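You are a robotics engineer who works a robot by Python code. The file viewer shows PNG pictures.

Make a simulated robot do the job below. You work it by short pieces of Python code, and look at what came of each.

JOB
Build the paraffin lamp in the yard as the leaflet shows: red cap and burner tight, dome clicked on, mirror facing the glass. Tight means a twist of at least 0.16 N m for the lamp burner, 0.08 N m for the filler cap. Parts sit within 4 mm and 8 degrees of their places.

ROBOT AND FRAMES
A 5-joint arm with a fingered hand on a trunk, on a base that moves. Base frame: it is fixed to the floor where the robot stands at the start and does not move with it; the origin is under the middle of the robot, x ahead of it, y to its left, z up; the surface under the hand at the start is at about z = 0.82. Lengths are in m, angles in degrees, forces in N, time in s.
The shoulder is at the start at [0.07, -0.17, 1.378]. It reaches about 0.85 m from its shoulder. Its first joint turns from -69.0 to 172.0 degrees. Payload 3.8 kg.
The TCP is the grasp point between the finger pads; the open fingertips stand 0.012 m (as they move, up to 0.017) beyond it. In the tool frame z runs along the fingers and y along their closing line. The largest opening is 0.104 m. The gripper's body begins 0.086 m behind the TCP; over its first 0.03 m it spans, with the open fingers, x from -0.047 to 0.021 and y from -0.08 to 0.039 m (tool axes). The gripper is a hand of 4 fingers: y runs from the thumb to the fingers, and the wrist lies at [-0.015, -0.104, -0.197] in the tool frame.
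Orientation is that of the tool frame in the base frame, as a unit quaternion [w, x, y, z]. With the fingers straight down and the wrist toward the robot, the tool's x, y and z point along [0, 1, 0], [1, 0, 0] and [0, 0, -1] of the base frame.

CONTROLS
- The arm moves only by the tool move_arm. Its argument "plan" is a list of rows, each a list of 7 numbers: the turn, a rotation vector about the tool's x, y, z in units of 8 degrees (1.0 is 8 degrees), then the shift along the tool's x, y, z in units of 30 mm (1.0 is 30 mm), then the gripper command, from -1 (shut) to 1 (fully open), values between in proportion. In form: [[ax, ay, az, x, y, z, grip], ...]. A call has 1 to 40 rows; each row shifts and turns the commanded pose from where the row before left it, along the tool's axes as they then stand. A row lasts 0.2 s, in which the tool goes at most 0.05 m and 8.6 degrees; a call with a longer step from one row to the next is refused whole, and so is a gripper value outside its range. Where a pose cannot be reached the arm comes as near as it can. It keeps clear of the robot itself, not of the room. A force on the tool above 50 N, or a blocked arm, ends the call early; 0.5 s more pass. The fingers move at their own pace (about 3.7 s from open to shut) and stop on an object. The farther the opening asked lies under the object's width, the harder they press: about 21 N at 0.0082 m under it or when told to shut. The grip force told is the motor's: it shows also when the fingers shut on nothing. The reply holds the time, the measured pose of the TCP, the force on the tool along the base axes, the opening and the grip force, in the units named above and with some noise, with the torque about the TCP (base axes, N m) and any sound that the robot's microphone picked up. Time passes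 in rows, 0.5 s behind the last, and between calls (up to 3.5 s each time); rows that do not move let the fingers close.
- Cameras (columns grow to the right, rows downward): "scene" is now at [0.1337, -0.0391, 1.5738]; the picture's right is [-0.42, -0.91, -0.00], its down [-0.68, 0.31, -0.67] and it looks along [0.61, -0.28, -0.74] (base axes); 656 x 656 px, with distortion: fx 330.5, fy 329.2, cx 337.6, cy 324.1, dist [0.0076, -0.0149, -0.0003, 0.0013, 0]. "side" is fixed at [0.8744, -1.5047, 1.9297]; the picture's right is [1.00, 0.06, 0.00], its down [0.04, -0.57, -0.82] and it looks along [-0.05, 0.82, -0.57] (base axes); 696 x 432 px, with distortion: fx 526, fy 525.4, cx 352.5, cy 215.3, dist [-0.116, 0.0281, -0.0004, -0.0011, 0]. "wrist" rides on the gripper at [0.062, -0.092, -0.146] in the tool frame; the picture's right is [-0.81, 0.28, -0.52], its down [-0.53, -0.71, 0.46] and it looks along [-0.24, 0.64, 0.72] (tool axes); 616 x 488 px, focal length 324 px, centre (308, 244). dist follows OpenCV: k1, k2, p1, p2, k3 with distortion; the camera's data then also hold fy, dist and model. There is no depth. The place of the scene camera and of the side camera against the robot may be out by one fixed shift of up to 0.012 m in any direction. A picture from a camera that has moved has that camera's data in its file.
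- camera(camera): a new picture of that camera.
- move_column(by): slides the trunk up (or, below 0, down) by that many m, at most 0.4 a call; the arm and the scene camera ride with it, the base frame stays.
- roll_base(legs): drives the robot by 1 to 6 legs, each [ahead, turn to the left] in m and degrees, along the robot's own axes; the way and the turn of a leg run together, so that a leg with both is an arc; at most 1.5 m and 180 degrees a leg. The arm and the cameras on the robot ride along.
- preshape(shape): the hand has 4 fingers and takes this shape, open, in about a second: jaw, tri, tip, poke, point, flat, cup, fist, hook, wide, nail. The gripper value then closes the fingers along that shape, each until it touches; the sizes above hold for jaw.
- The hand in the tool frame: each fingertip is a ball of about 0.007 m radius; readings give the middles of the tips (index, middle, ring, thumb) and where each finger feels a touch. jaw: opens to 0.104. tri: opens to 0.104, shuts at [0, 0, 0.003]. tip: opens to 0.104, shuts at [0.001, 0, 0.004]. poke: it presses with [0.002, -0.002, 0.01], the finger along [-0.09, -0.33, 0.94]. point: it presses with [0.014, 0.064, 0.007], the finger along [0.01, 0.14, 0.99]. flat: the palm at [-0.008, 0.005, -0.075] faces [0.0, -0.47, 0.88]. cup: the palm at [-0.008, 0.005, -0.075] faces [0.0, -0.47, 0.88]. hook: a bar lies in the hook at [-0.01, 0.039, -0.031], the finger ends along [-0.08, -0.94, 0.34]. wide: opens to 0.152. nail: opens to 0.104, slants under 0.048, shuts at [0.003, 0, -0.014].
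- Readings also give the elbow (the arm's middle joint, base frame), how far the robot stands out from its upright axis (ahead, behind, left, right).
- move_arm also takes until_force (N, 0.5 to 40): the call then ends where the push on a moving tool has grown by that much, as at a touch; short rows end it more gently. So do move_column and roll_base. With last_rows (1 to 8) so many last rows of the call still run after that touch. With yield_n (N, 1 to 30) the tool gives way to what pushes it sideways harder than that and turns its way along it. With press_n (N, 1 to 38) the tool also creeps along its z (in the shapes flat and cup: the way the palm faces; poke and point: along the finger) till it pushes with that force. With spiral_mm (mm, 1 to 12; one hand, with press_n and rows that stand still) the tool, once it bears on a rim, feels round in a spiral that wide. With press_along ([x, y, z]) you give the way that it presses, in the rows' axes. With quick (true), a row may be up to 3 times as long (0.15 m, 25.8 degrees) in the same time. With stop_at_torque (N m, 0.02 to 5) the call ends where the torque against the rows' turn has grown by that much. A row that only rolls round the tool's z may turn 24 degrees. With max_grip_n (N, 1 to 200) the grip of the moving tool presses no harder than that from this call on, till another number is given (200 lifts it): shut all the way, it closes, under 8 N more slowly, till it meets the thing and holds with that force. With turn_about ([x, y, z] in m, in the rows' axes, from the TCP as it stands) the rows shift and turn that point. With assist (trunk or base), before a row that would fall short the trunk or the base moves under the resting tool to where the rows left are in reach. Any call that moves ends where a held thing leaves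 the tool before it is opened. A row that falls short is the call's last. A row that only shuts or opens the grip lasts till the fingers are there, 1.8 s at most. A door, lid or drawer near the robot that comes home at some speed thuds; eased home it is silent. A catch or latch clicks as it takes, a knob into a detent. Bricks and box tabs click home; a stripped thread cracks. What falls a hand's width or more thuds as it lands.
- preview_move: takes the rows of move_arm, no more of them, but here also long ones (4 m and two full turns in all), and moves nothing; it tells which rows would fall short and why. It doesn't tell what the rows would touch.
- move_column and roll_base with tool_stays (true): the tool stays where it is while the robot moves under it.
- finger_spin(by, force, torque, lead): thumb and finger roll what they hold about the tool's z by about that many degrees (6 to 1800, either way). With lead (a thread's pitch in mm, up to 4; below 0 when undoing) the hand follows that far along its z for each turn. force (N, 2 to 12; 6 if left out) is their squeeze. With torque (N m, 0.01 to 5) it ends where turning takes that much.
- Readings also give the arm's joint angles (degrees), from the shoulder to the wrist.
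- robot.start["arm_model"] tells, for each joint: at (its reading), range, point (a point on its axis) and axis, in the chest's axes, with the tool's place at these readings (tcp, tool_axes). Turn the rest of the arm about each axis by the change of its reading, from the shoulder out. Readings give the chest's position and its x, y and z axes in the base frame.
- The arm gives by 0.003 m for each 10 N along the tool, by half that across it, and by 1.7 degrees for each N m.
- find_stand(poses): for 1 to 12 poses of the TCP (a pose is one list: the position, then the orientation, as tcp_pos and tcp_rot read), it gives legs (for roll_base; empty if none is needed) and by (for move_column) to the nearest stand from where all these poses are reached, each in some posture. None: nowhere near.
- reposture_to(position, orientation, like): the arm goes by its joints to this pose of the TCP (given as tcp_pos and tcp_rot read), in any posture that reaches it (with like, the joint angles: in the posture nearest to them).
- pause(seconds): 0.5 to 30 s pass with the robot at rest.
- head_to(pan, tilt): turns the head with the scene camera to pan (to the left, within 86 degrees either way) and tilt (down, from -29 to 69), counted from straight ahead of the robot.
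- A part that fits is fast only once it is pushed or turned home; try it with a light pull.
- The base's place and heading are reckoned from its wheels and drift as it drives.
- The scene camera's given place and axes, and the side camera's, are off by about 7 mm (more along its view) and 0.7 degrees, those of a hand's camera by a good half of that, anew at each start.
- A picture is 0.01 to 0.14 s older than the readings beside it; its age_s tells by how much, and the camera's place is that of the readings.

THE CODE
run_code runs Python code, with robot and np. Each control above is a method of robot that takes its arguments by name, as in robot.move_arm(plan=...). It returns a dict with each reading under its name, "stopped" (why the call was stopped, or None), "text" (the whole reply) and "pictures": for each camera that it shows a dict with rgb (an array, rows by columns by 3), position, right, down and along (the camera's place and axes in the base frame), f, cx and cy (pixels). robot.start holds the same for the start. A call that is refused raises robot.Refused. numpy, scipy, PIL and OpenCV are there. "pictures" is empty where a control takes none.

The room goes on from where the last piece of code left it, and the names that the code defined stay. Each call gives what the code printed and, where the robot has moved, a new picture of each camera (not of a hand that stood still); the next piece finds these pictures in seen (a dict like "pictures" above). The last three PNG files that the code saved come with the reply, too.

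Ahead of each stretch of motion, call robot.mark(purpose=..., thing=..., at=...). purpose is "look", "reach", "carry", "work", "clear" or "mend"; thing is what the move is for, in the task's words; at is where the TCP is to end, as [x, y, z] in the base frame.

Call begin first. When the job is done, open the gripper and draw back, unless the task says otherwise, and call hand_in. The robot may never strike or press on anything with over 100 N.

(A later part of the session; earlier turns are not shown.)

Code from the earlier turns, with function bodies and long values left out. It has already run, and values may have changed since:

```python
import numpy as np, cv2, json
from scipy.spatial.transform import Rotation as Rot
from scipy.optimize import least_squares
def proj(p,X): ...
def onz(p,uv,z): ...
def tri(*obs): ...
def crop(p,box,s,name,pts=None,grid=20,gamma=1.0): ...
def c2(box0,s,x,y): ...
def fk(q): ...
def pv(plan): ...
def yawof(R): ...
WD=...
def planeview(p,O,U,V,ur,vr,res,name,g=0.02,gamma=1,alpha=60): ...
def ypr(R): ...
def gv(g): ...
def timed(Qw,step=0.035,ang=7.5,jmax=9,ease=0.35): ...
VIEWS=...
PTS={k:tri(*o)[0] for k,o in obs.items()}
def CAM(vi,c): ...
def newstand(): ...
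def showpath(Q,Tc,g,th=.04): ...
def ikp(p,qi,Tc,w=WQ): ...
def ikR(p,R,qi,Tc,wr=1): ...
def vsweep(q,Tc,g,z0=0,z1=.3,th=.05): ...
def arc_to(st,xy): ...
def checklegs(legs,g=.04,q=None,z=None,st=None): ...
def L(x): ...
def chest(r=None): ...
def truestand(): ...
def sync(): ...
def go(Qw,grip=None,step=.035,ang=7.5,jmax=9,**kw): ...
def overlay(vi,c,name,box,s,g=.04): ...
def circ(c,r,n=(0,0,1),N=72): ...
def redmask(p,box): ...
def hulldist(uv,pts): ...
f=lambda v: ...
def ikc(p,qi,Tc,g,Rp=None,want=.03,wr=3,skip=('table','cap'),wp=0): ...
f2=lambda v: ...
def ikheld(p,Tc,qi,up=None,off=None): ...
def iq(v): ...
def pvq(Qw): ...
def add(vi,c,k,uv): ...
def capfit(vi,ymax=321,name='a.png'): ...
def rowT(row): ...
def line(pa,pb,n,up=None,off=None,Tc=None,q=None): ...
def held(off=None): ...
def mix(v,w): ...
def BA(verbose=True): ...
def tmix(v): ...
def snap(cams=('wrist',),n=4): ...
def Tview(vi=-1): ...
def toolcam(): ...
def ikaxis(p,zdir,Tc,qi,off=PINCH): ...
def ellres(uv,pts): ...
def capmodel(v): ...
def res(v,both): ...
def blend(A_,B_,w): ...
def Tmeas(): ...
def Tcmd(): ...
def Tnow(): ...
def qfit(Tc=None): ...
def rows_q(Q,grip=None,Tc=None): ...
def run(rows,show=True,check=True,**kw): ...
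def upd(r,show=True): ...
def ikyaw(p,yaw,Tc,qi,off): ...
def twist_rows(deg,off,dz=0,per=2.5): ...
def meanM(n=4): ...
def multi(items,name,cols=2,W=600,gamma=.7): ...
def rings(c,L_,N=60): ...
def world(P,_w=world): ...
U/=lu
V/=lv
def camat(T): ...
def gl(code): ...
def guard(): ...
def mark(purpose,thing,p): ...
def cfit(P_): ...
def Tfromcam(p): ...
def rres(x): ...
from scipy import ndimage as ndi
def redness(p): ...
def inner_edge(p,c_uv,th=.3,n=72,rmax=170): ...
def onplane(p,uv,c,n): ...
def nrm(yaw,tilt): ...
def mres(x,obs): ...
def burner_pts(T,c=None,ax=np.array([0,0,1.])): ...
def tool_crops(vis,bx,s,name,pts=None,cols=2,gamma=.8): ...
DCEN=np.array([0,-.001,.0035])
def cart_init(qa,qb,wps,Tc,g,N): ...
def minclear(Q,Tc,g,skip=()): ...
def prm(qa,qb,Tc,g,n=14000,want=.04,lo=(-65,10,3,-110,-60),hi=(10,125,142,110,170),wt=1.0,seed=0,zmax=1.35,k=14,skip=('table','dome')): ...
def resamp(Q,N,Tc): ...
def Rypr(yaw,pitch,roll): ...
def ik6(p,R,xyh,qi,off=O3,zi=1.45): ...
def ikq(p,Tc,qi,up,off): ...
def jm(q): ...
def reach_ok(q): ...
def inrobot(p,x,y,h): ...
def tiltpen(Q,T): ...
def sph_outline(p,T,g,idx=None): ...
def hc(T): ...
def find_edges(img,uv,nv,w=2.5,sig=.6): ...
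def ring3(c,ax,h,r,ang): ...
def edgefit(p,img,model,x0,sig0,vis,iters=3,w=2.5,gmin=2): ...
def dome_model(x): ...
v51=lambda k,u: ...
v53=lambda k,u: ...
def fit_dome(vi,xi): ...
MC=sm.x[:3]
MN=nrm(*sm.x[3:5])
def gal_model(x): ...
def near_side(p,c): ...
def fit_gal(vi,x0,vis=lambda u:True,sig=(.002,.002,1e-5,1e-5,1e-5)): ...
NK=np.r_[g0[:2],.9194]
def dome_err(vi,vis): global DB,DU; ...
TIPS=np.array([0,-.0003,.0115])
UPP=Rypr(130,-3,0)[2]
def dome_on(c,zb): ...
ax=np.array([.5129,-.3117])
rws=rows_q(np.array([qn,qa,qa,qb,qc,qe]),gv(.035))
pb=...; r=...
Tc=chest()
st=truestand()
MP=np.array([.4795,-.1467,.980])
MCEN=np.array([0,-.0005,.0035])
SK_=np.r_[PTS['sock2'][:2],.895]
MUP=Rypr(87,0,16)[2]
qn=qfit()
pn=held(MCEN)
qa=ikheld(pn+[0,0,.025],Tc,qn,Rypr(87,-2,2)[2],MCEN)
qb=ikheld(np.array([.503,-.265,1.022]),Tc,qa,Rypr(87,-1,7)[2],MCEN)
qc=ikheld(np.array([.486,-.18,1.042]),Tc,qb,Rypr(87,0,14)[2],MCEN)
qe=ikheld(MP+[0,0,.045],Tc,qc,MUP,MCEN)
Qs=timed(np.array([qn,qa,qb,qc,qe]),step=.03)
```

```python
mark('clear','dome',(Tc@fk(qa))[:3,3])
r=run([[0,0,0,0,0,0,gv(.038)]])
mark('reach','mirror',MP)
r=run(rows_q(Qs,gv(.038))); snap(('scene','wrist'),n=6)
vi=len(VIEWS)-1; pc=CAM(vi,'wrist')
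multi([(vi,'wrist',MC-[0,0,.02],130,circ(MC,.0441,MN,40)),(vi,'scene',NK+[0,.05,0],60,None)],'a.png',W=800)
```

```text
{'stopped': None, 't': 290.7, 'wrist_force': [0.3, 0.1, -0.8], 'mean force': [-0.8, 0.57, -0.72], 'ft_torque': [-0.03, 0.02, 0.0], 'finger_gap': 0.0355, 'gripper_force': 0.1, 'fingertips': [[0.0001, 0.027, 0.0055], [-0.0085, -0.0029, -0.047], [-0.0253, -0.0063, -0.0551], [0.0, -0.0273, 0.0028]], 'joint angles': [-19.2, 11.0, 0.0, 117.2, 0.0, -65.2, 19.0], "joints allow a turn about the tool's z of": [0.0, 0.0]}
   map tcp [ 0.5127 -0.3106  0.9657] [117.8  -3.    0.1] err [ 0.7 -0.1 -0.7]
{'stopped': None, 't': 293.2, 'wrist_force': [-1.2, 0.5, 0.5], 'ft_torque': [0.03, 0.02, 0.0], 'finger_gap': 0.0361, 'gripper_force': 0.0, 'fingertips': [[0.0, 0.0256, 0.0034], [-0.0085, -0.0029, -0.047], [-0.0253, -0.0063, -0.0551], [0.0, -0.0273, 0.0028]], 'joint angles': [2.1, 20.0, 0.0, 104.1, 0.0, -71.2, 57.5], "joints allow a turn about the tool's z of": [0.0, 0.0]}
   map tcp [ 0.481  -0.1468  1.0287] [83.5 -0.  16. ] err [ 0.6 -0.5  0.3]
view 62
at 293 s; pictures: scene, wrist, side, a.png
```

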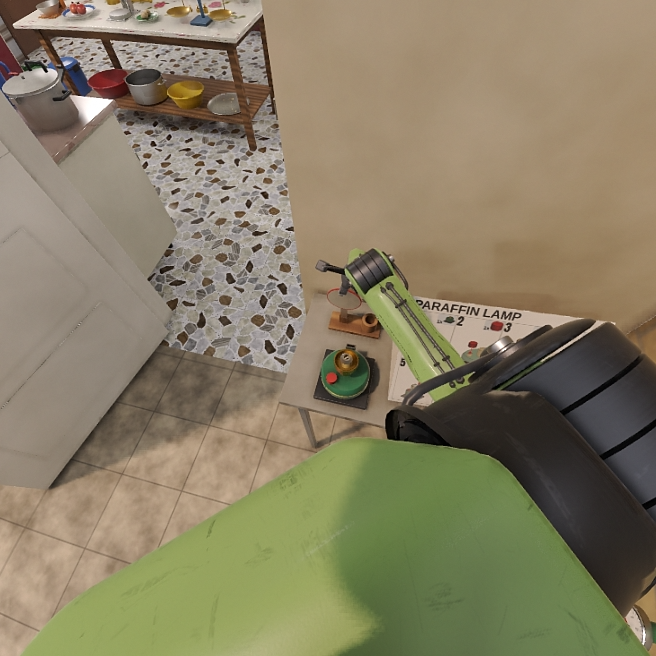

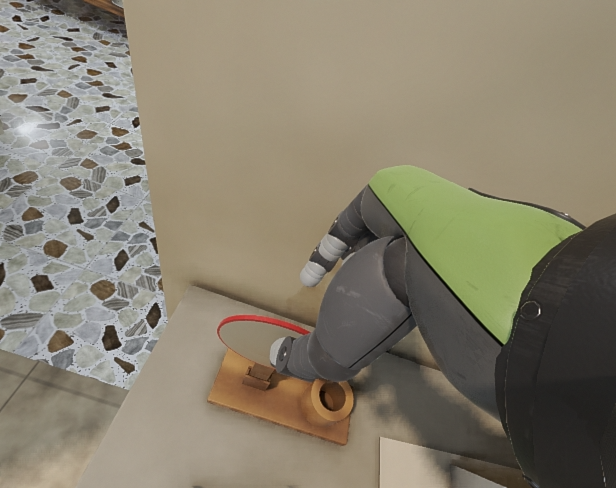

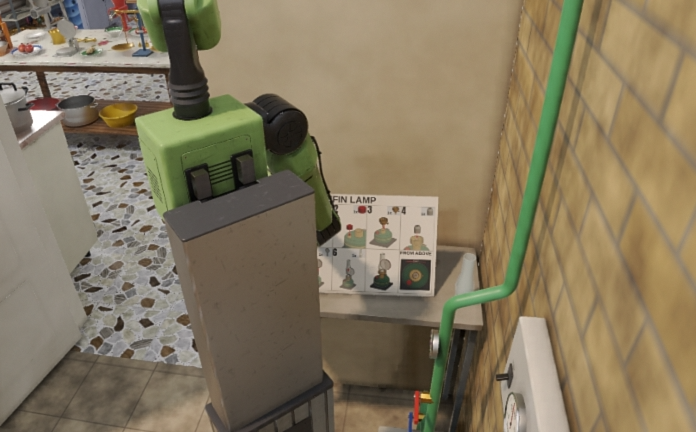

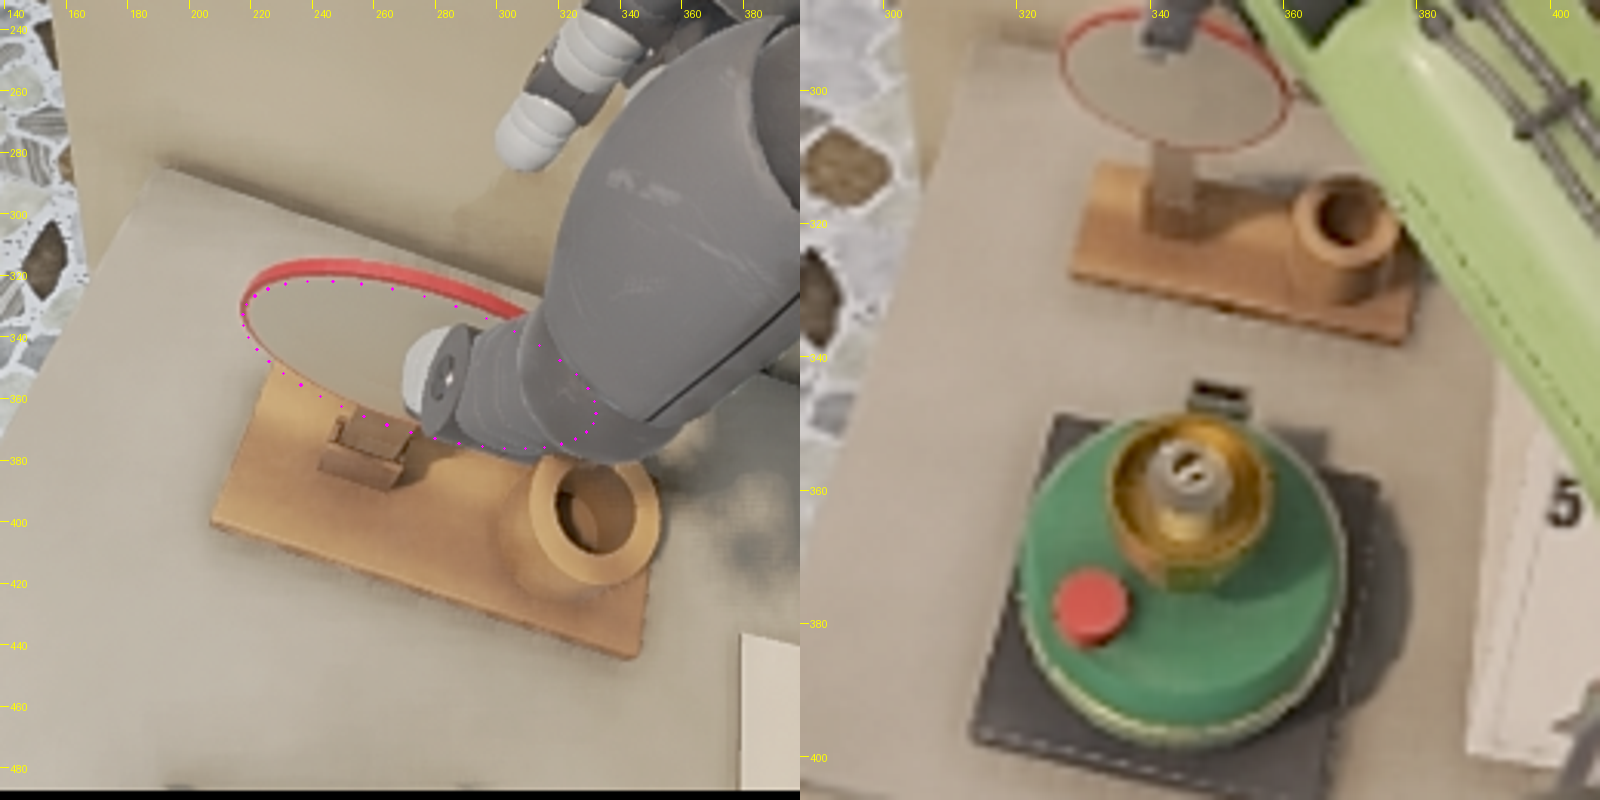

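```python
guard(); mark('reach','mirror',MP)
Tq=Tcmd(); pn=Tq[:3,3]+Tq[:3,:3]@MCEN
r=go(line(pn,MP+[0,.0012,0],4,MUP,MCEN),gv(.02),step=.02); snap(('scene','wrist'),n=6)
vi=len(VIEWS)-1; pc=CAM(vi,'wrist'); Tv=Tfromcam(pc)
crop(pc,(190,260,350,420),6,'a.png',proj(pc,circ(MC,.0441,MN,60)))
print(vi,Tv[:3,3]+Tv[:3,:3]@MCEN)
```

```text
{'stopped': None, 't': 294.6, 'wrist_force': [0.2, -0.3, 0.0], 'ft_torque': [0.03, 0.01, -0.01], 'finger_gap': 0.0211, 'gripper_force': 0.1, 'fingertips': [[-0.0001, 0.0169, 0.0038], [-0.0085, -0.0029, -0.047], [-0.0253, -0.0063, -0.0551], [-0.0005, -0.0174, 0.0032]], 'joint angles': [1.5, 18.5, 0.0, 95.8, 0.0, -61.7, 55.3], "joints allow a turn about the tool's z of": [0.0, 0.0]}
   map tcp [ 0.4804 -0.1451  0.9835] [85.7 -0.3 15.9] err [-0.1 -0.   0.1]
view 63
63 [ 0.4794 -0.1455  0.9801]
at 295 s; pictures: scene, wrist, side, a.png
```

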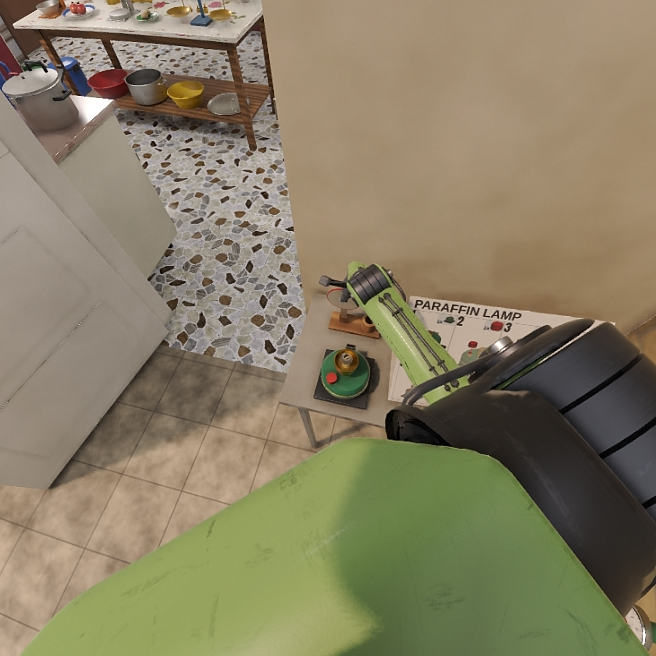

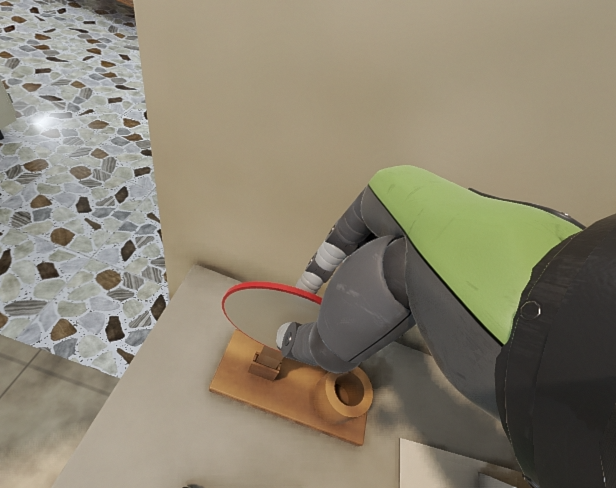

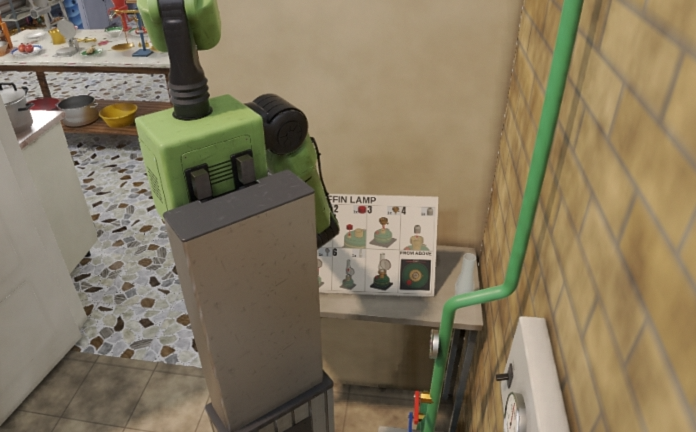

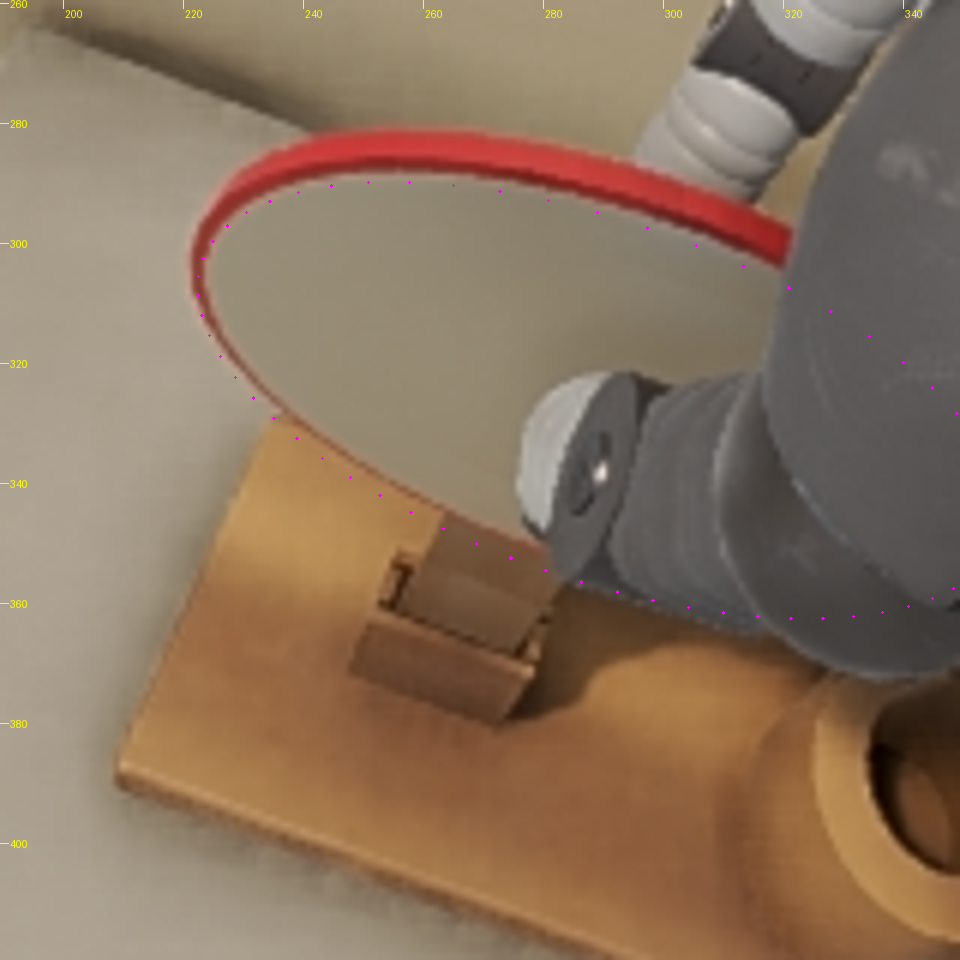

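```python
r=run([[0,0,0,0,.0003/.03,0,gv(.012)],[0,0,0,0,0,0,-1]],max_grip_n=14); snap(('wrist',),n=6)
if r['touch'][0] and r['touch'][3] and np.linalg.norm(r['wrist_force'])<4:
    mark('carry','mirror',np.r_[SK_[:2],1.02])
    Tq=Tcmd(); pn=Tq[:3,3]+Tq[:3,:3]@MCEN; qq=qfit(); Ql=[qq]
    for z_ in (.004,.01,.017,.025,.033,.04): qq=ikheld(pn+[0,0,z_],Tc,qq,Tq[2,:3],MCEN); Ql.append(qq)
    r=run(rows_q(np.array(Ql)),until_force=5); snap(('scene','wrist'),n=6)
tool_crops([len(VIEWS)-2,len(VIEWS)-1],(205,270,335,400),6,'a.png')
```

```text
{'stopped': None, 't': 296.5, 'wrist_force': [-0.2, 0.4, -0.4], 'ft_torque': [-0.01, 0.01, 0.02], 'finger_gap': 0.0083, 'gripper_force': 13.9, 'fingertips': [[0.0019, 0.006, 0.0021], [-0.0084, -0.0032, -0.054], [-0.0241, -0.0059, -0.062], [0.0003, -0.0071, 0.0012]], 'touch': [[0.002, 0.0025, 0.0025], None, None, [0.0002, -0.0018, 0.0006]], 'joint angles': [1.5, 18.5, 0.0, 95.8, 0.0, -61.7, 55.3], "joints allow a turn about the tool's z of": [0.0, 0.0]}
   map tcp [ 0.4804 -0.1449  0.9839] [85.6 -0.2 16. ] err [-0.1 -0.1  0.5]
view 64
{'stopped': None, 't': 298.6, 'wrist_force': [0.6, 0.4, -0.7], 'ft_torque': [-0.02, -0.03, -0.02], 'finger_gap': 0.008, 'gripper_force': 14.2, 'fingertips': [[0.0024, 0.0063, 0.0028], [-0.008, -0.0024, -0.0578], [-0.0254, -0.0045, -0.0646], [0.0014, -0.0055, 0.001]], 'touch': [[0.0016, 0.002, 0.0017], None, None, [0.0024, -0.0011, 0.0025]], 'joint angles': [2.2, 19.9, 0.0, 102.7, 0.0, -69.8, 57.1], "joints allow a turn about the tool's z of": [0.0, 0.0]}
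   map tcp [ 0.4807 -0.145   1.0238] [83.8  0.1 15.8] err [ 0.6 -0.3  0.7]
view 65
at 299 s; pictures: scene, wrist, side, a.png
```

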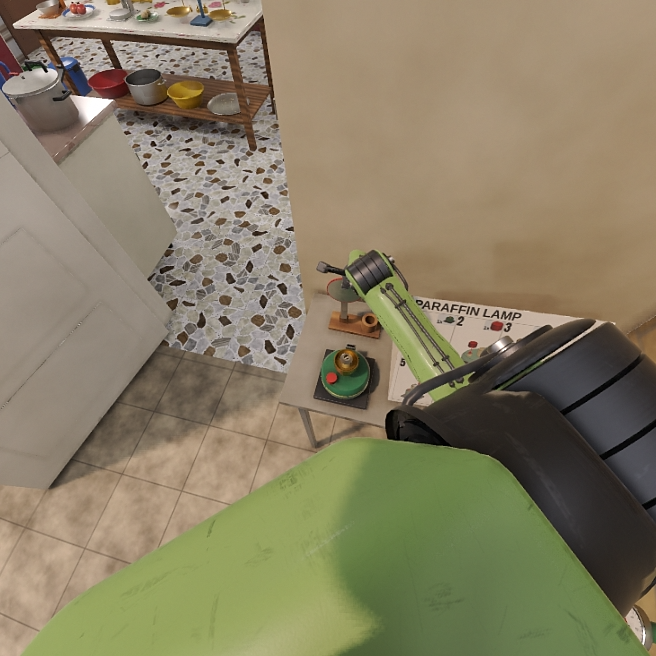

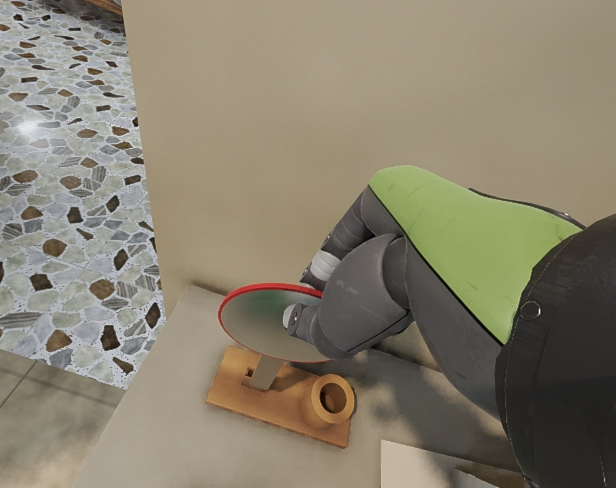

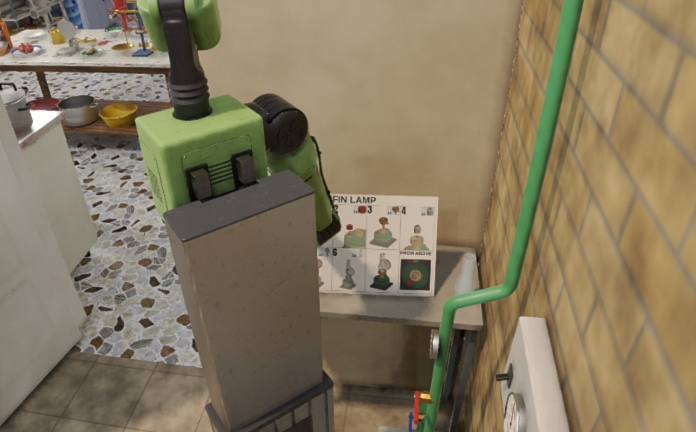

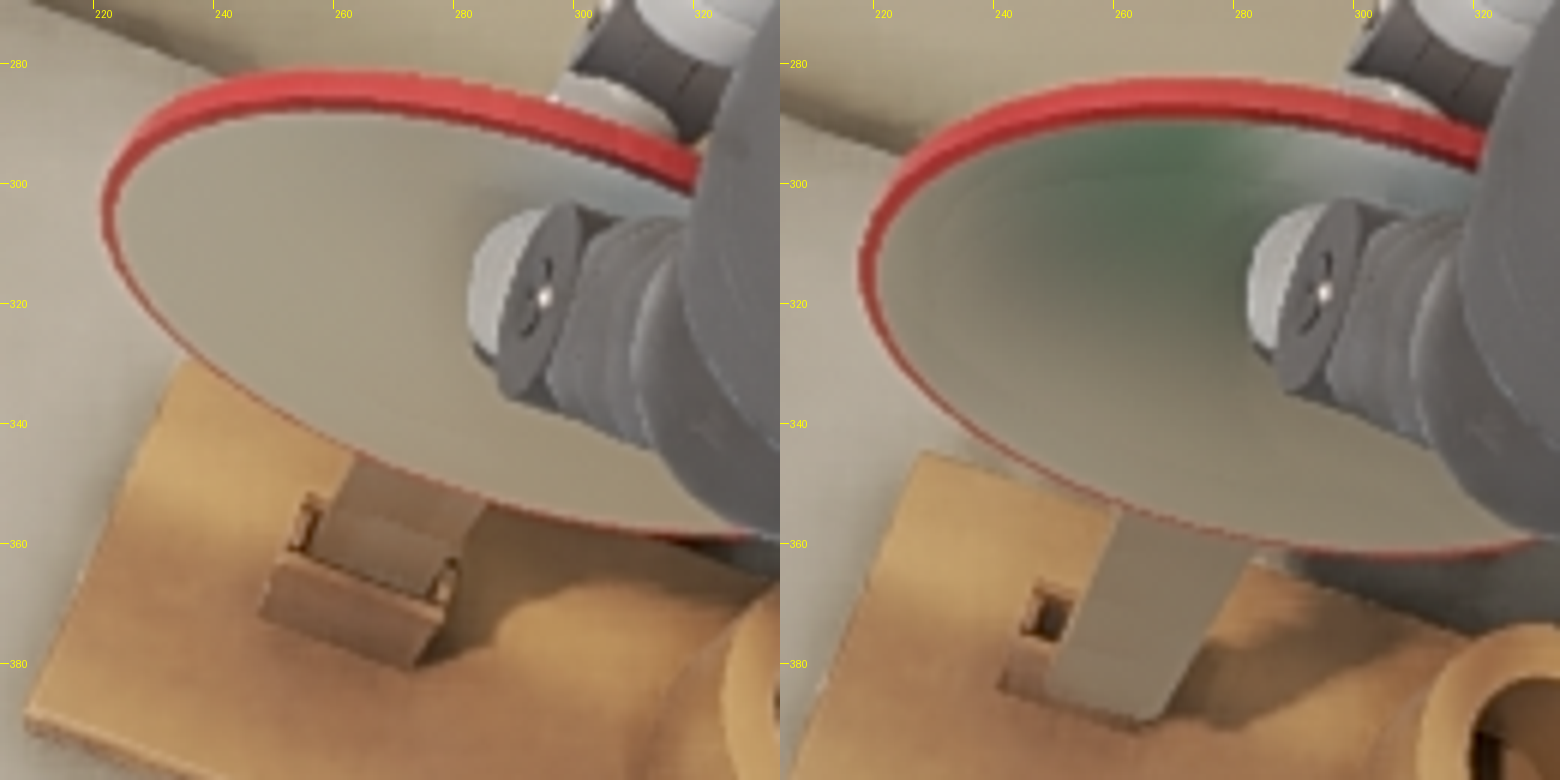

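```python
guard()
def mir_pts(x,sh):
    # mirror frame: X right (seen from the silver side), Y into the back, Z up; origin at the silver face's centre
    R_=Rot.from_rotvec(x[3:6]).as_matrix()@sh['R0']; a=np.linspace(0,2*np.pi,90,endpoint=False); r_,w,d,Ls=sh['r'],sh['w'],sh['d'],x[6]
    C_=np.c_[r_*np.cos(a),0*a,r_*np.sin(a)]; Ct=np.c_[-np.sin(a),0*a,np.cos(a)]
    zz=np.linspace(-.055,-sh['vis'],14); S_=np.r_[np.c_[0*zz-w,0*zz+d,zz],np.c_[0*zz+w,0*zz+d,zz]]; St=np.tile([0,0,1.],(28,1))
    xx=np.linspace(-w*.75,w*.75,7); B_=np.c_[xx,0*xx+d,0*xx-Ls]; Bt=np.tile([1.,0,0],(7,1))
    return np.r_[C_,S_,B_]@R_.T+x[:3],np.r_[Ct,St,Bt]@R_.T,R_
def fit_mirror(vi,x0,sh,sig0,pin=None,bottom=True,iters=4,w0=4):
    p=toolcam(); img=VIEWS[vi]['wrist']['rgb']; x=np.array(x0,float); Rn=redness(VIEWS[vi]['wrist'])
    for it in range(iters):
        P_,Tg,R_=mir_pts(x,sh); uv=proj(p,P_); t_=proj(p,P_+Tg*1e-4)-uv; nv=np.c_[t_[:,1],-t_[:,0]]/np.linalg.norm(t_,axis=1)[:,None]
        cu=proj(p,x[:3])[0]; nv[:90]*=np.sign(((uv[:90]-cu)*nv[:90]).sum(1))[:,None]
        ok=(uv[:,0]<316)&~sh['hide'](uv); E=np.zeros((len(uv),2)); w=w0 if it==0 else 2
        for i in np.where(ok[:90])[0]:
            t=np.arange(-w-1,w+2,.1); Q_=uv[i]+t[:,None]*nv[i]; v=ndi.map_coordinates(Rn,[Q_[:,1],Q_[:,0]],order=1); b=v[:5].mean(); j=np.argmax(v>b+.06)
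            if v[j]>b+.06: pk=v[j:j+20].max(); j=np.argmax(v>b+max((pk-b)/2,min(.2,(pk-b)*.9))); E[i]=t[j],10
        if it>0: E[90:]=find_edges(img,uv[90:],nv[90:],2.5)
        if not bottom: E[118:]=0
        ok&=E[:,1]>3; tgt=uv+nv*E[:,:1]
        def f(y):
            P_,_,R_=mir_pts(y,sh); o=[((proj(p,P_)-tgt)*nv).sum(1)[ok]/.3,(y-x0)/sig0]
            if pin is not None: o.append((y[:3]+R_@pin[0]-pin[1])/pin[2])
            return np.concatenate(o)
        s=least_squares(f,x,x_scale=sig0,loss='soft_l1'); x=s.x
    return x,mir_pts(x,sh)[2],np.sqrt(np.diag(np.linalg.inv(s.jac.T@s.jac))),tgt[ok],np.median(np.abs(s.fun[:ok.sum()]))*.3
Tv=Tfromcam(CAM(63,'wrist')); Rw=np.c_[np.cross(MN,[0,0,1.])/np.linalg.norm(np.cross(MN,[0,0,1.])),MN,[0,0,0]]; Rw[:,2]=np.cross(Rw[:,0],Rw[:,1])
msh=dict(R0=Tv[:3,:3].T@Rw,r=.0441,w=.0092,d=.001,vis=.098,hide=lambda uv:(uv[:,0]>274)&(uv[:,1]>320))
xm0=np.r_[Tv[:3,:3].T@(MC+[0,.0015,0]-Tv[:3,3]),0,0,0,.128]
def rep(vi,x,R_,sg,m_):
    Tv=Tfromcam(CAM(vi,'wrist')); W_=Tv[:3,:3]@R_; tip=x[:3]+R_@[0,.0025,-x[6]]
    print(vi,'centre',Tv[:3,3]+Tv[:3,:3]@x[:3],'yaw %.1f'%np.degrees(np.arctan2(W_[1,1],W_[0,1])),'up tilt',np.degrees(W_[:2,2]).round(2),'Ls %.4f'%x[6],'tip',Tv[:3,3]+Tv[:3,:3]@tip,'tip tool',tip,'sg',(sg*1000).round(1),'res %.2f'%m_)
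    return tip
xm,Rm,sg,tp,m_=fit_mirror(63,xm0,msh,np.r_[.002,.002,.001,.02,.02,.02,1e-4],bottom=False); rep(63,xm,Rm,sg,m_)
msh['hide']=lambda uv:np.zeros(len(uv),bool)
xm,Rm,sg,tp,m_=fit_mirror(64,xm,msh,np.r_[.002,.002,.0005,.03,.03,.03,1e-4],bottom=False); rep(64,xm,Rm,sg,m_)
PIN=np.array([.0015,.0003,.0017]); pin_m=Rm.T@(PIN-xm[:3]); print('pinch in mirror',pin_m)
msh['vis']=.122
xi=xm.copy(); dR=Rot.from_rotvec(Rm@np.radians([-6,0,7])); xi[3:6]=(dR*Rot.from_rotvec(xm[3:6])).as_rotvec(); xi[:3]=PIN-dR.as_matrix()@Rm@pin_m
xm,Rm,sg,tp,m_=fit_mirror(65,xi,msh,np.r_[.01,.01,.01,.2,.2,.2,.004],pin=(pin_m,PIN,.0008),w0=6,iters=5); MT=rep(65,xm,Rm,sg,m_)
crop(VIEWS[65]['wrist'],(205,270,335,400),8,'a.png',tp)
Tv=Tfromcam(CAM(65,'wrist')); Pw=mir_pts(xm,msh)[0]@Tv[:3,:3].T+Tv[:3,3]
multi([(65,'scene',Pw.mean(0),35,Pw[::2]),(65,'scene',Pw.mean(0),35,None)],'b.png',W=700)
```

```text
63 centre [ 0.4797 -0.1475  0.9575] yaw 86.8 up tilt [ 0.59 -1.81] Ls 0.1280 tip [ 0.4785 -0.1409  0.8296] tip tool [-0.04    0.0047  0.1486] sg [0.2 0.9 1.7 3.5 4.6 2.8 0.1] res 0.10
64 centre [ 0.4801 -0.1477  0.9597] yaw 87.9 up tilt [ 1.65 -1.56] Ls 0.1280 tip [ 0.4765 -0.1418  0.8318] tip tool [-0.0379  0.0033  0.1473] sg [0.2 0.5 1.1 2.5 3.1 2.2 0.1] res 0.13
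pinch in mirror [-0.0024  0.0038  0.0228]
65 centre [ 0.4806 -0.1494  0.9993] yaw 91.7 up tilt [0.53 3.19] Ls 0.1181 tip [ 0.4794 -0.1535  0.8813] tip tool [-0.0385 -0.0088  0.1372] sg [0.1 0.3 0.7 2.1 1.8 2.1 0.6] res 0.11
at 299 s; pictures: a.png, b.png
```

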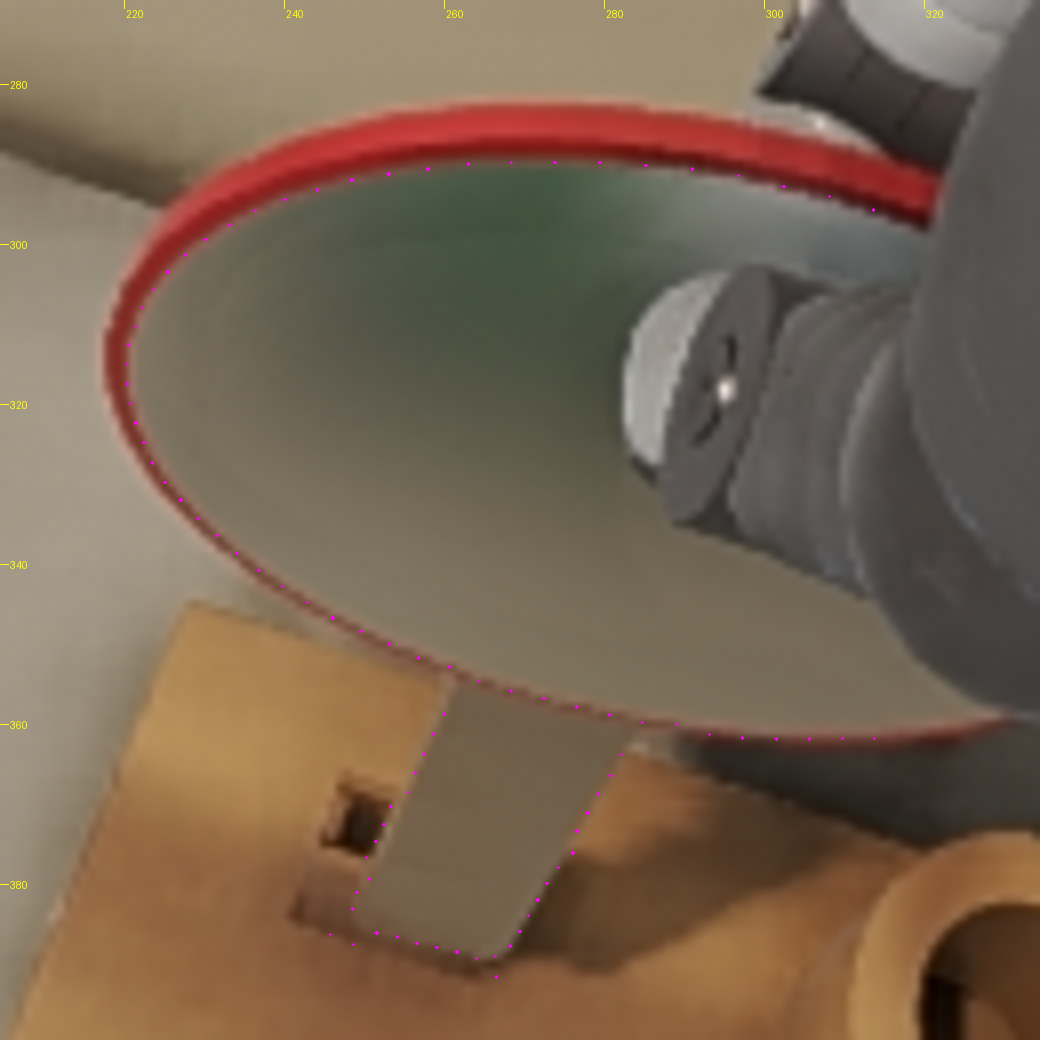

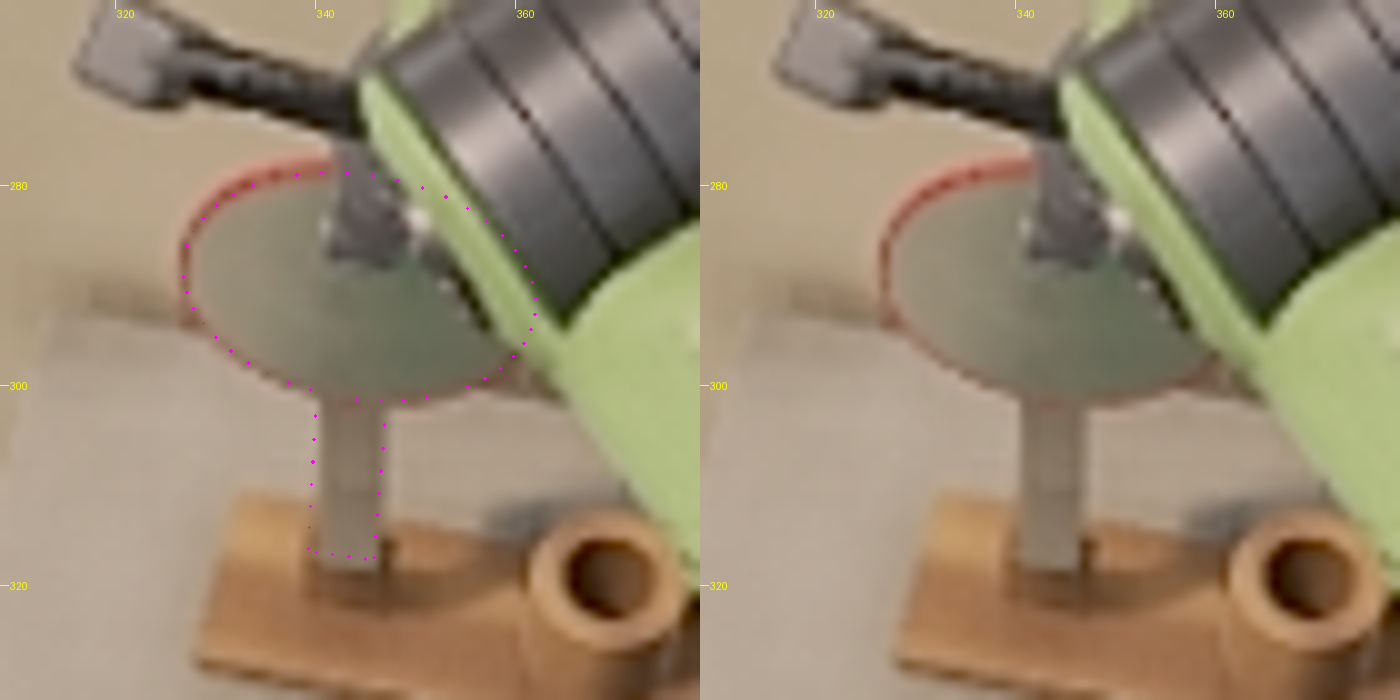

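```python
p2=CAM(2,'wrist'); p49=CAM(49,'wrist'); p37=CAM(37,'wrist'); p36=CAM(36,'wrist')
u2=np.round(proj(p2,MC-[0,0,.04])[0]).astype(int)-110; f2_=lambda x,y:np.array([x,y-700])/(700/220)+u2-.5
ob=[(p37,-1,-1,[c2((60,20),4,407,850),c2((60,20),4,354,990)]),(p37,1,-1,[c2((60,20),4,544,919),c2((60,20),4,474,1046)]),
    (p49,-1,-1,[c2((130,0),7,383,533),c2((130,0),7,323,720)]),(p49,1,1,[c2((130,0),7,478,610),c2((130,0),7,412,785)]),
    (p2,-1,1,[f2_(305,1115),f2_(303,1208)]),(p2,-1,-1,[f2_(318,1110),f2_(315,1208)]),(p2,1,-1,[f2_(353,1070),f2_(351,1150)])]
def sres(x):
    o=[]
    for p_,sx,sy,uvs in ob:
        A_=proj(p_,MC+np.array([[x[0]+sx*x[2],x[1]+sy*x[3],z_] for z_ in(-.05,-.1)])@Rw.T); d=A_[1]-A_[0]; n_=np.array([d[1],-d[0]])/np.linalg.norm(d)
        o+=[(np.array(u)-A_[0])@n_ for u in uvs]
    return np.array(o)
s1=least_squares(sres,[0,.003,.009,.002],x_scale=.001); print(s1.x,s1.fun.round(1))
# stand: top of base plate and of slot
print('base top SW',tri((p49,c2((130,0),7,38,757)),(p37,c2((60,20),4,18,1118)),(CAM(63,'wrist'),c2((190,260),6,116,765))))
print('slot foot SW',tri((p49,c2((130,0),7,260,826)),(p37,c2((60,20),4,297,1068)),(CAM(63,'wrist'),c2((190,260),6,349,668))))
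print('slot foot SE',tri((p49,c2((130,0),7,360,922)),(p37,c2((60,20),4,445,1133)),(CAM(63,'wrist'),c2((190,260),6,502,725))))
so=np.array([c2((120,125),16,*u) for u in [(152,193),(280,143),(605,452),(472,507)]])
for z_ in (.893,.895,.897): print(z_,np.array([onz(p49,u,z_) for u in so])[:,:2].round(4).tolist())
its=[(i_,c_,PTS['sock'],h_,None) for i_,c_,h_ in [(1,'scene',14),(3,'scene',14),(0,'scene',14),(8,'scene',14)]]
multi(its,'a.png',cols=4,W=400)
planeview(p49,PTS['leafTL'],U,V,(0,.11),(0.16,.3),.00012,'b.png',g=1,alpha=0)
```

```text
[0.0004 0.0063 0.009  0.0019] [ 0.4  0.1 -0.1  0.7 -0.5 -0.1 -0.8 -0.6 -0.  -0.7  0.3 -0.5  0.1  0.1]
base top SW (array([ 0.4384, -0.1646,  0.828 ]), [array([0.5, 0.2]), array([ 0. , -0.4]), array([-0.7,  0.6])])
slot foot SW (array([ 0.4673, -0.1426,  0.8308]), [array([0.3, 0.2]), array([ 0.2, -1.5]), array([-0.4,  1.1])])
slot foot SE (array([ 0.4924, -0.1446,  0.8331]), [array([0.3, 0.1]), array([ 0.4, -1.1]), array([-0.6,  0.9])])
0.893 [[0.5027, -0.25], [0.5031, -0.2408], [0.5286, -0.2412], [0.5278, -0.2509]]
0.895 [[0.5038, -0.2514], [0.5042, -0.2424], [0.5295, -0.2427], [0.5287, -0.2524]]
0.897 [[0.5048, -0.2529], [0.5053, -0.2439], [0.5304, -0.2442], [0.5296, -0.2538]]
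at 299 s; pictures: a.png, b.png
```

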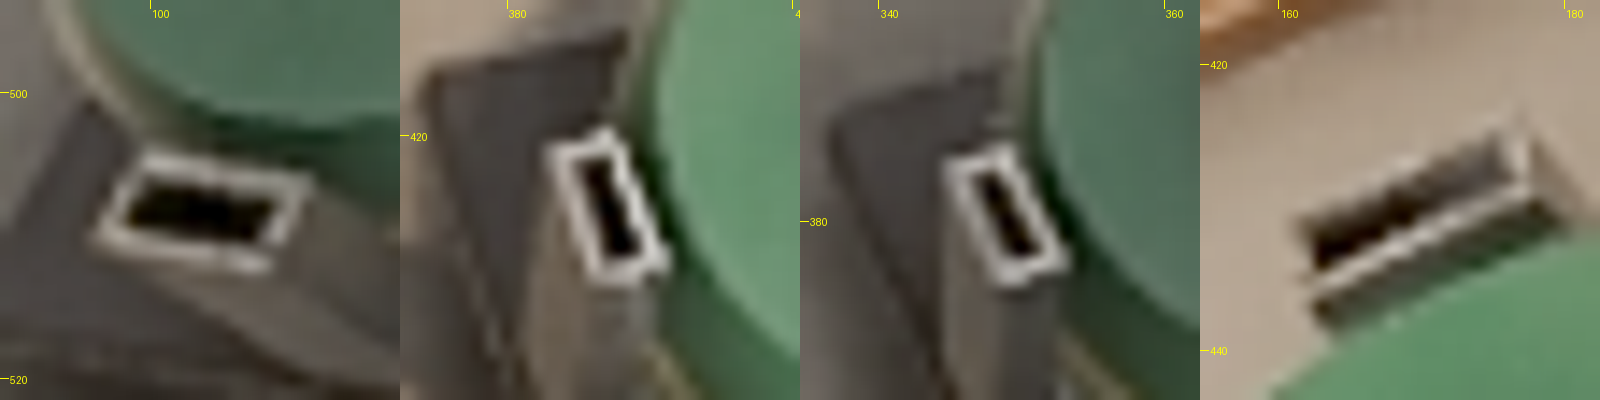

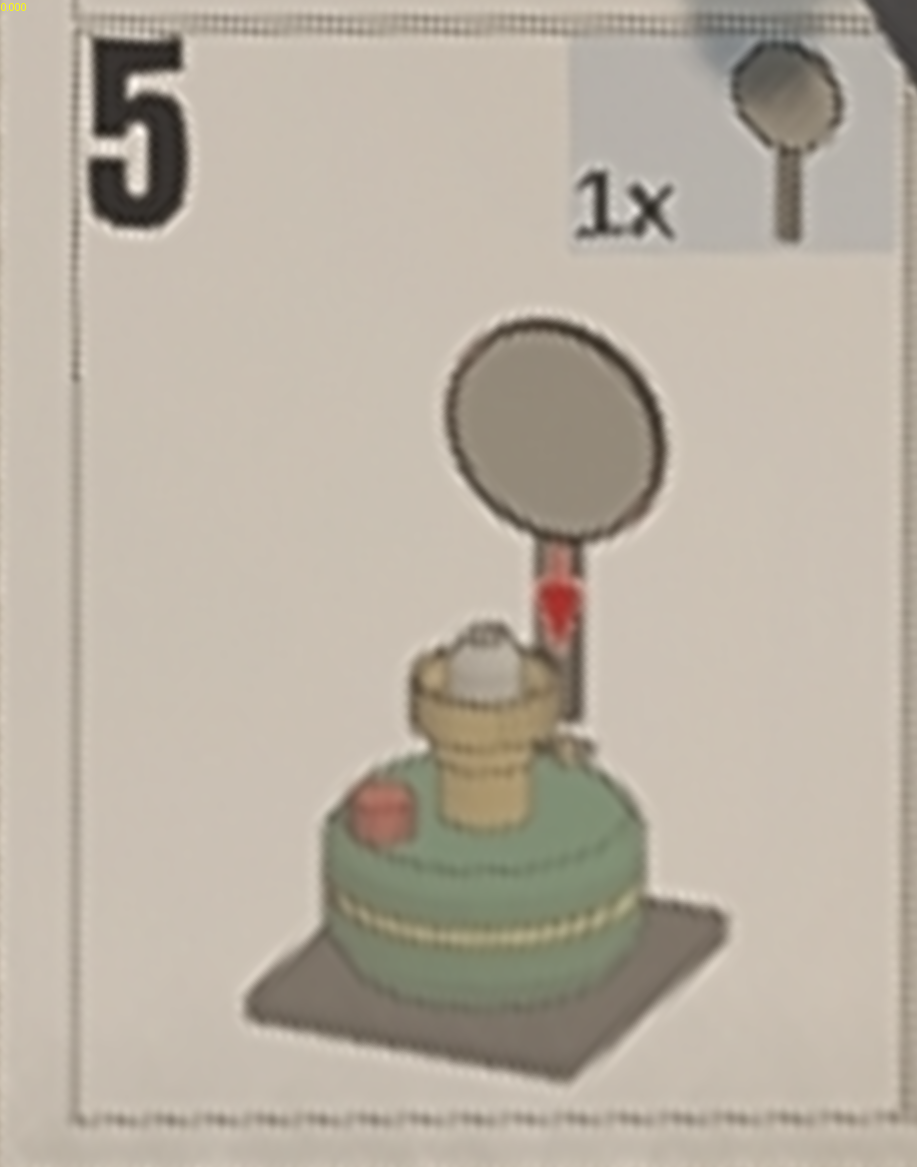

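```python
msh.update(d=.0044,w=.009,vis=.112)
def rep(vi,x,R_,sg,m_):
    Tv=Tfromcam(CAM(vi,'wrist')); W_=Tv[:3,:3]@R_; tip=x[:3]+R_@[0,.0063,-x[6]]
    print(vi,'centre',Tv[:3,3]+Tv[:3,:3]@x[:3],'yaw %.1f'%np.degrees(np.arctan2(W_[1,1],W_[0,1])),'up tilt',np.degrees(W_[:2,2]).round(2),'Ls %.4f'%x[6],'tip',Tv[:3,3]+Tv[:3,:3]@tip,'tip tool',tip,'sg',(sg*1000).round(1),'res %.2f'%m_)
    return tip
pin_m=np.array([-.0015,.0022,.0245])
xi=xm.copy(); xi[6]=.122
xm,Rm,sg,tp,m_=fit_mirror(65,xi,msh,np.r_[.01,.01,.01,.2,.2,.2,.001],pin=(pin_m,PIN,.0008),w0=3,iters=5); MT=rep(65,xm,Rm,sg,m_)
Tv=Tfromcam(CAM(65,'wrist')); Pw=mir_pts(xm,msh)[0]@Tv[:3,:3].T+Tv[:3,3]
multi([(65,'scene',Pw.mean(0),35,Pw[::2]),(65,'wrist',Pw.mean(0),70,Pw[::2])],'b.png',W=700)
SK_=np.array([.5157,-.2457,.8955]); Tc=chest(); MU=Rm[:,2].copy()
for z_ in (.92,.903,.895,.87):
    q_=ikheld(np.r_[SK_[:2],z_],Tc,np.array([-14,22,127,-77,61.]),MU,MT); W_=(Tc@fk(q_))[:3,:3]@Rm
    print(z_,q_.round(),ypr(Tc@fk(q_)),'mirror yaw %.1f'%np.degrees(np.arctan2(W_[1,1],W_[0,1])))
for h_ in (st[2],127,125):
  for yw in (87.2,89,91):
    print(h_,yw,ik6(np.r_[SK_[:2],.897],Rypr(yw,0,0)@np.diag([-1,1,-1])@Rm.T,(*st[:2],h_),[-14,22,127,-77,61.],MT))
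```

```text
65 centre [ 0.4806 -0.1493  0.999 ] yaw 91.6 up tilt [-0.07  3.24] Ls 0.1278 tip [ 0.4806 -0.1502  0.871 ] tip tool [-0.0421 -0.0054  0.1469] sg [0.1 0.4 0.8 2.3 2.2 2.2 0.7] res 0.11
0.92 [-16.  24. 130. -75.  59.] [91.   3.3 16.2] mirror yaw 98.8
0.903 [-17.  23. 127. -70.  58.] [92.2  3.3 16.2] mirror yaw 100.0
0.895 [-18.  23. 126. -69.  57.] [92.8  3.3 16.2] mirror yaw 100.6
0.87 [-19.  22. 121. -63.  55.] [94.3  3.3 16.2] mirror yaw 102.1
130.09542832617194 87.2 (array([  -1.8017,   25.2386,  143.5   , -106.4651,   64.5262]), np.float64(1.3539991919327616), np.float64(9.341592273603242))
130.09542832617194 89 (array([  -2.8836,   25.1305,  143.5   , -104.659 ,   63.4128]), np.float64(1.3574454434285548), np.float64(2.2512737635597855))
130.09542832617194 91 (array([  -4.5567,   25.0628,  143.0864, -101.8367,   62.3632]), np.float64(1.3644219375310331), np.float64(4.2702973012939545e-26))
127 87.2 (array([   4.2082,   20.5758,  143.5   , -110.7176,   57.7962]), np.float64(1.3351016292048374), np.float64(26.932229197577843))
127 89 (array([   3.1035,   20.3298,  143.5   , -108.9565,   56.5467]), np.float64(1.3390364566194817), np.float64(12.408927256292044))
127 91 (array([   1.9689,   20.0346,  143.5   , -107.1117,   55.1018]), np.float64(1.343026739208096), np.float64(2.673456520329922))
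125 87.2 (array([   8.3514,   17.7255,  143.5   , -113.905 ,   53.7894]), np.float64(1.3204765144756427), np.float64(45.255289264633724))
125 89 (array([   7.1863,   17.415 ,  143.5   , -112.1307,   52.4868]), np.float64(1.3248750724250593), np.float64(25.03567877057787))
125 91 (array([   6.0223,   17.045 ,  143.5   , -110.3134,   50.972 ]), np.float64(1.329226452413097), np.float64(9.330071888236958))
at 299 s; pictures: b.png
```

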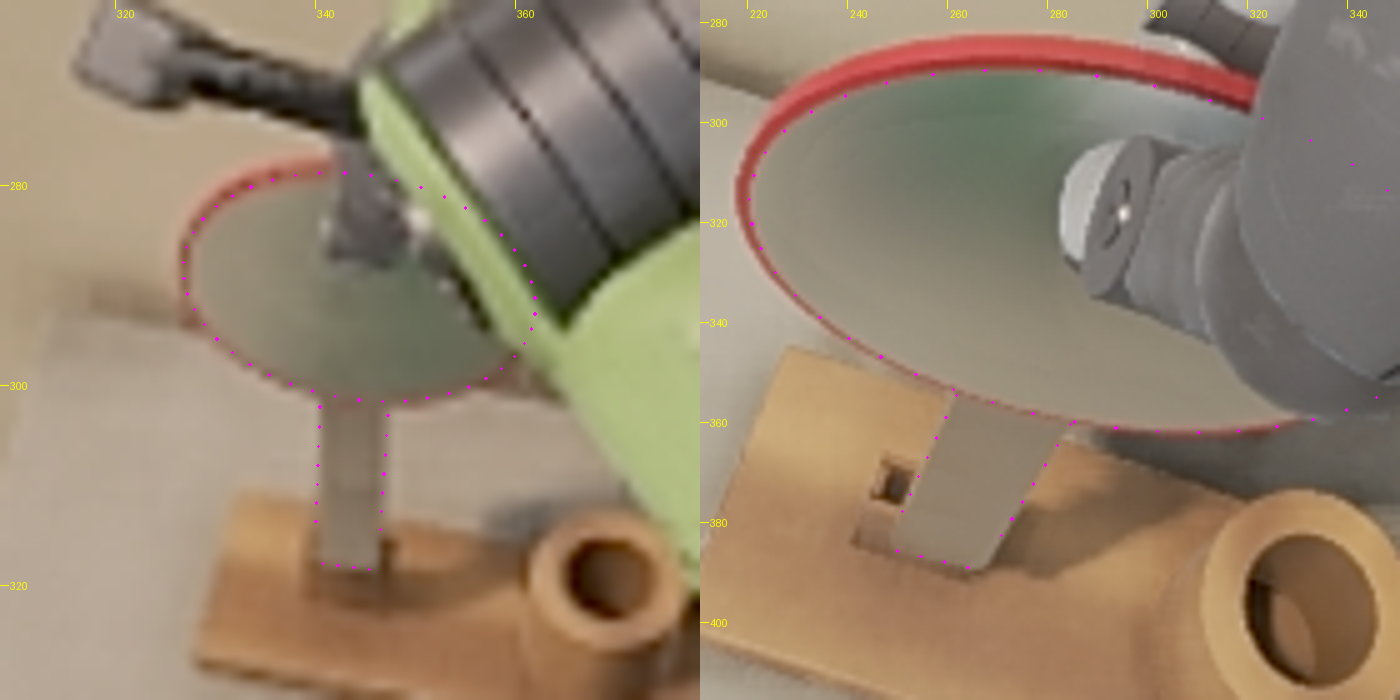

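```python
def Rmir(yaw,tx=0,ty=0):
    return Rot.from_rotvec(np.radians([-ty,tx,0])).as_matrix()@Rypr(yaw,0,0)@np.diag([-1,1,-1])
for h_ in (st[2],133,136,140,145):
    q_,z_,c_=ik6(np.r_[SK_[:2],.897],Rmir(87.3)@Rm.T,(*st[:2],h_),[-14,25,135,-90,65.],MT); print('h',h_,q_.round(1),round(z_,3),'%.0e'%c_)
for tx,ty in [(0,1),(0,2),(0,3),(1,1),(2,2),(1,3),(2,3),(3,3),(3,4)]:
    q_,z_,c_=ik6(np.r_[SK_[:2],.897],Rmir(87.3,tx,ty)@Rm.T,st[:3],[-14,25,135,-90,65.],MT); print('tilt',tx,ty,q_.round(1),round(z_,3),'%.0e'%c_,ypr(Tc@fk(q_)))
```

```text
h 130.09542832617194 [  -1.9   25.2  143.5 -106.4   64.5] 1.354 9e+00
h 133 [  -7.4   30.   143.5 -102.9   71.5] 1.369 2e+00
h 136 [-13.4  35.3 143.2 -99.1  79.6] 1.384 7e-27
h 140 [-22.2  43.  141.5 -92.9  91.9] 1.408 4e-23
h 145 [-32.9  54.  140.4 -88.1 109.2] 1.424 3e-26
tilt 0 1 [  -0.3   24.7  143.5 -108.4   63.6] 1.35 1e+00 [79.6  1.9 16.2]
tilt 0 2 [  -0.1   24.3  142.6 -108.4   63.4] 1.354 2e-23 [79.5  1.3 15.8]
tilt 0 3 [  -2.5   24.1  139.7 -103.9   64.2] 1.375 3e-26 [79.5  0.3 15.7]
tilt 1 1 [  -2.4   25.3  143.5 -105.9   65.3] 1.356 2e-03 [79.4  2.1 17. ]
tilt 2 2 [ -8.   25.8 138.9 -96.3  68.3] 1.394 4e-26 [79.4  1.  17.8]
tilt 1 3 [ -6.3  24.7 137.7 -97.9  66.5] 1.396 2e-26 [79.5  0.2 16.6]
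tilt 2 3 [ -9.4  25.3 135.8 -92.6  68.5] 1.414 2e-25 [79.4 -0.  17.6]
tilt 3 3 [-11.9  25.8 133.9 -87.8  70.3] 1.429 6e-26 [79.4 -0.2 18.6]
tilt 3 4 [-12.6  25.  130.4 -84.3  70. ] 1.449 4e-26 [79.4 -1.2 18.4]
at 299 s; pictures: none, as the robot has not moved
```

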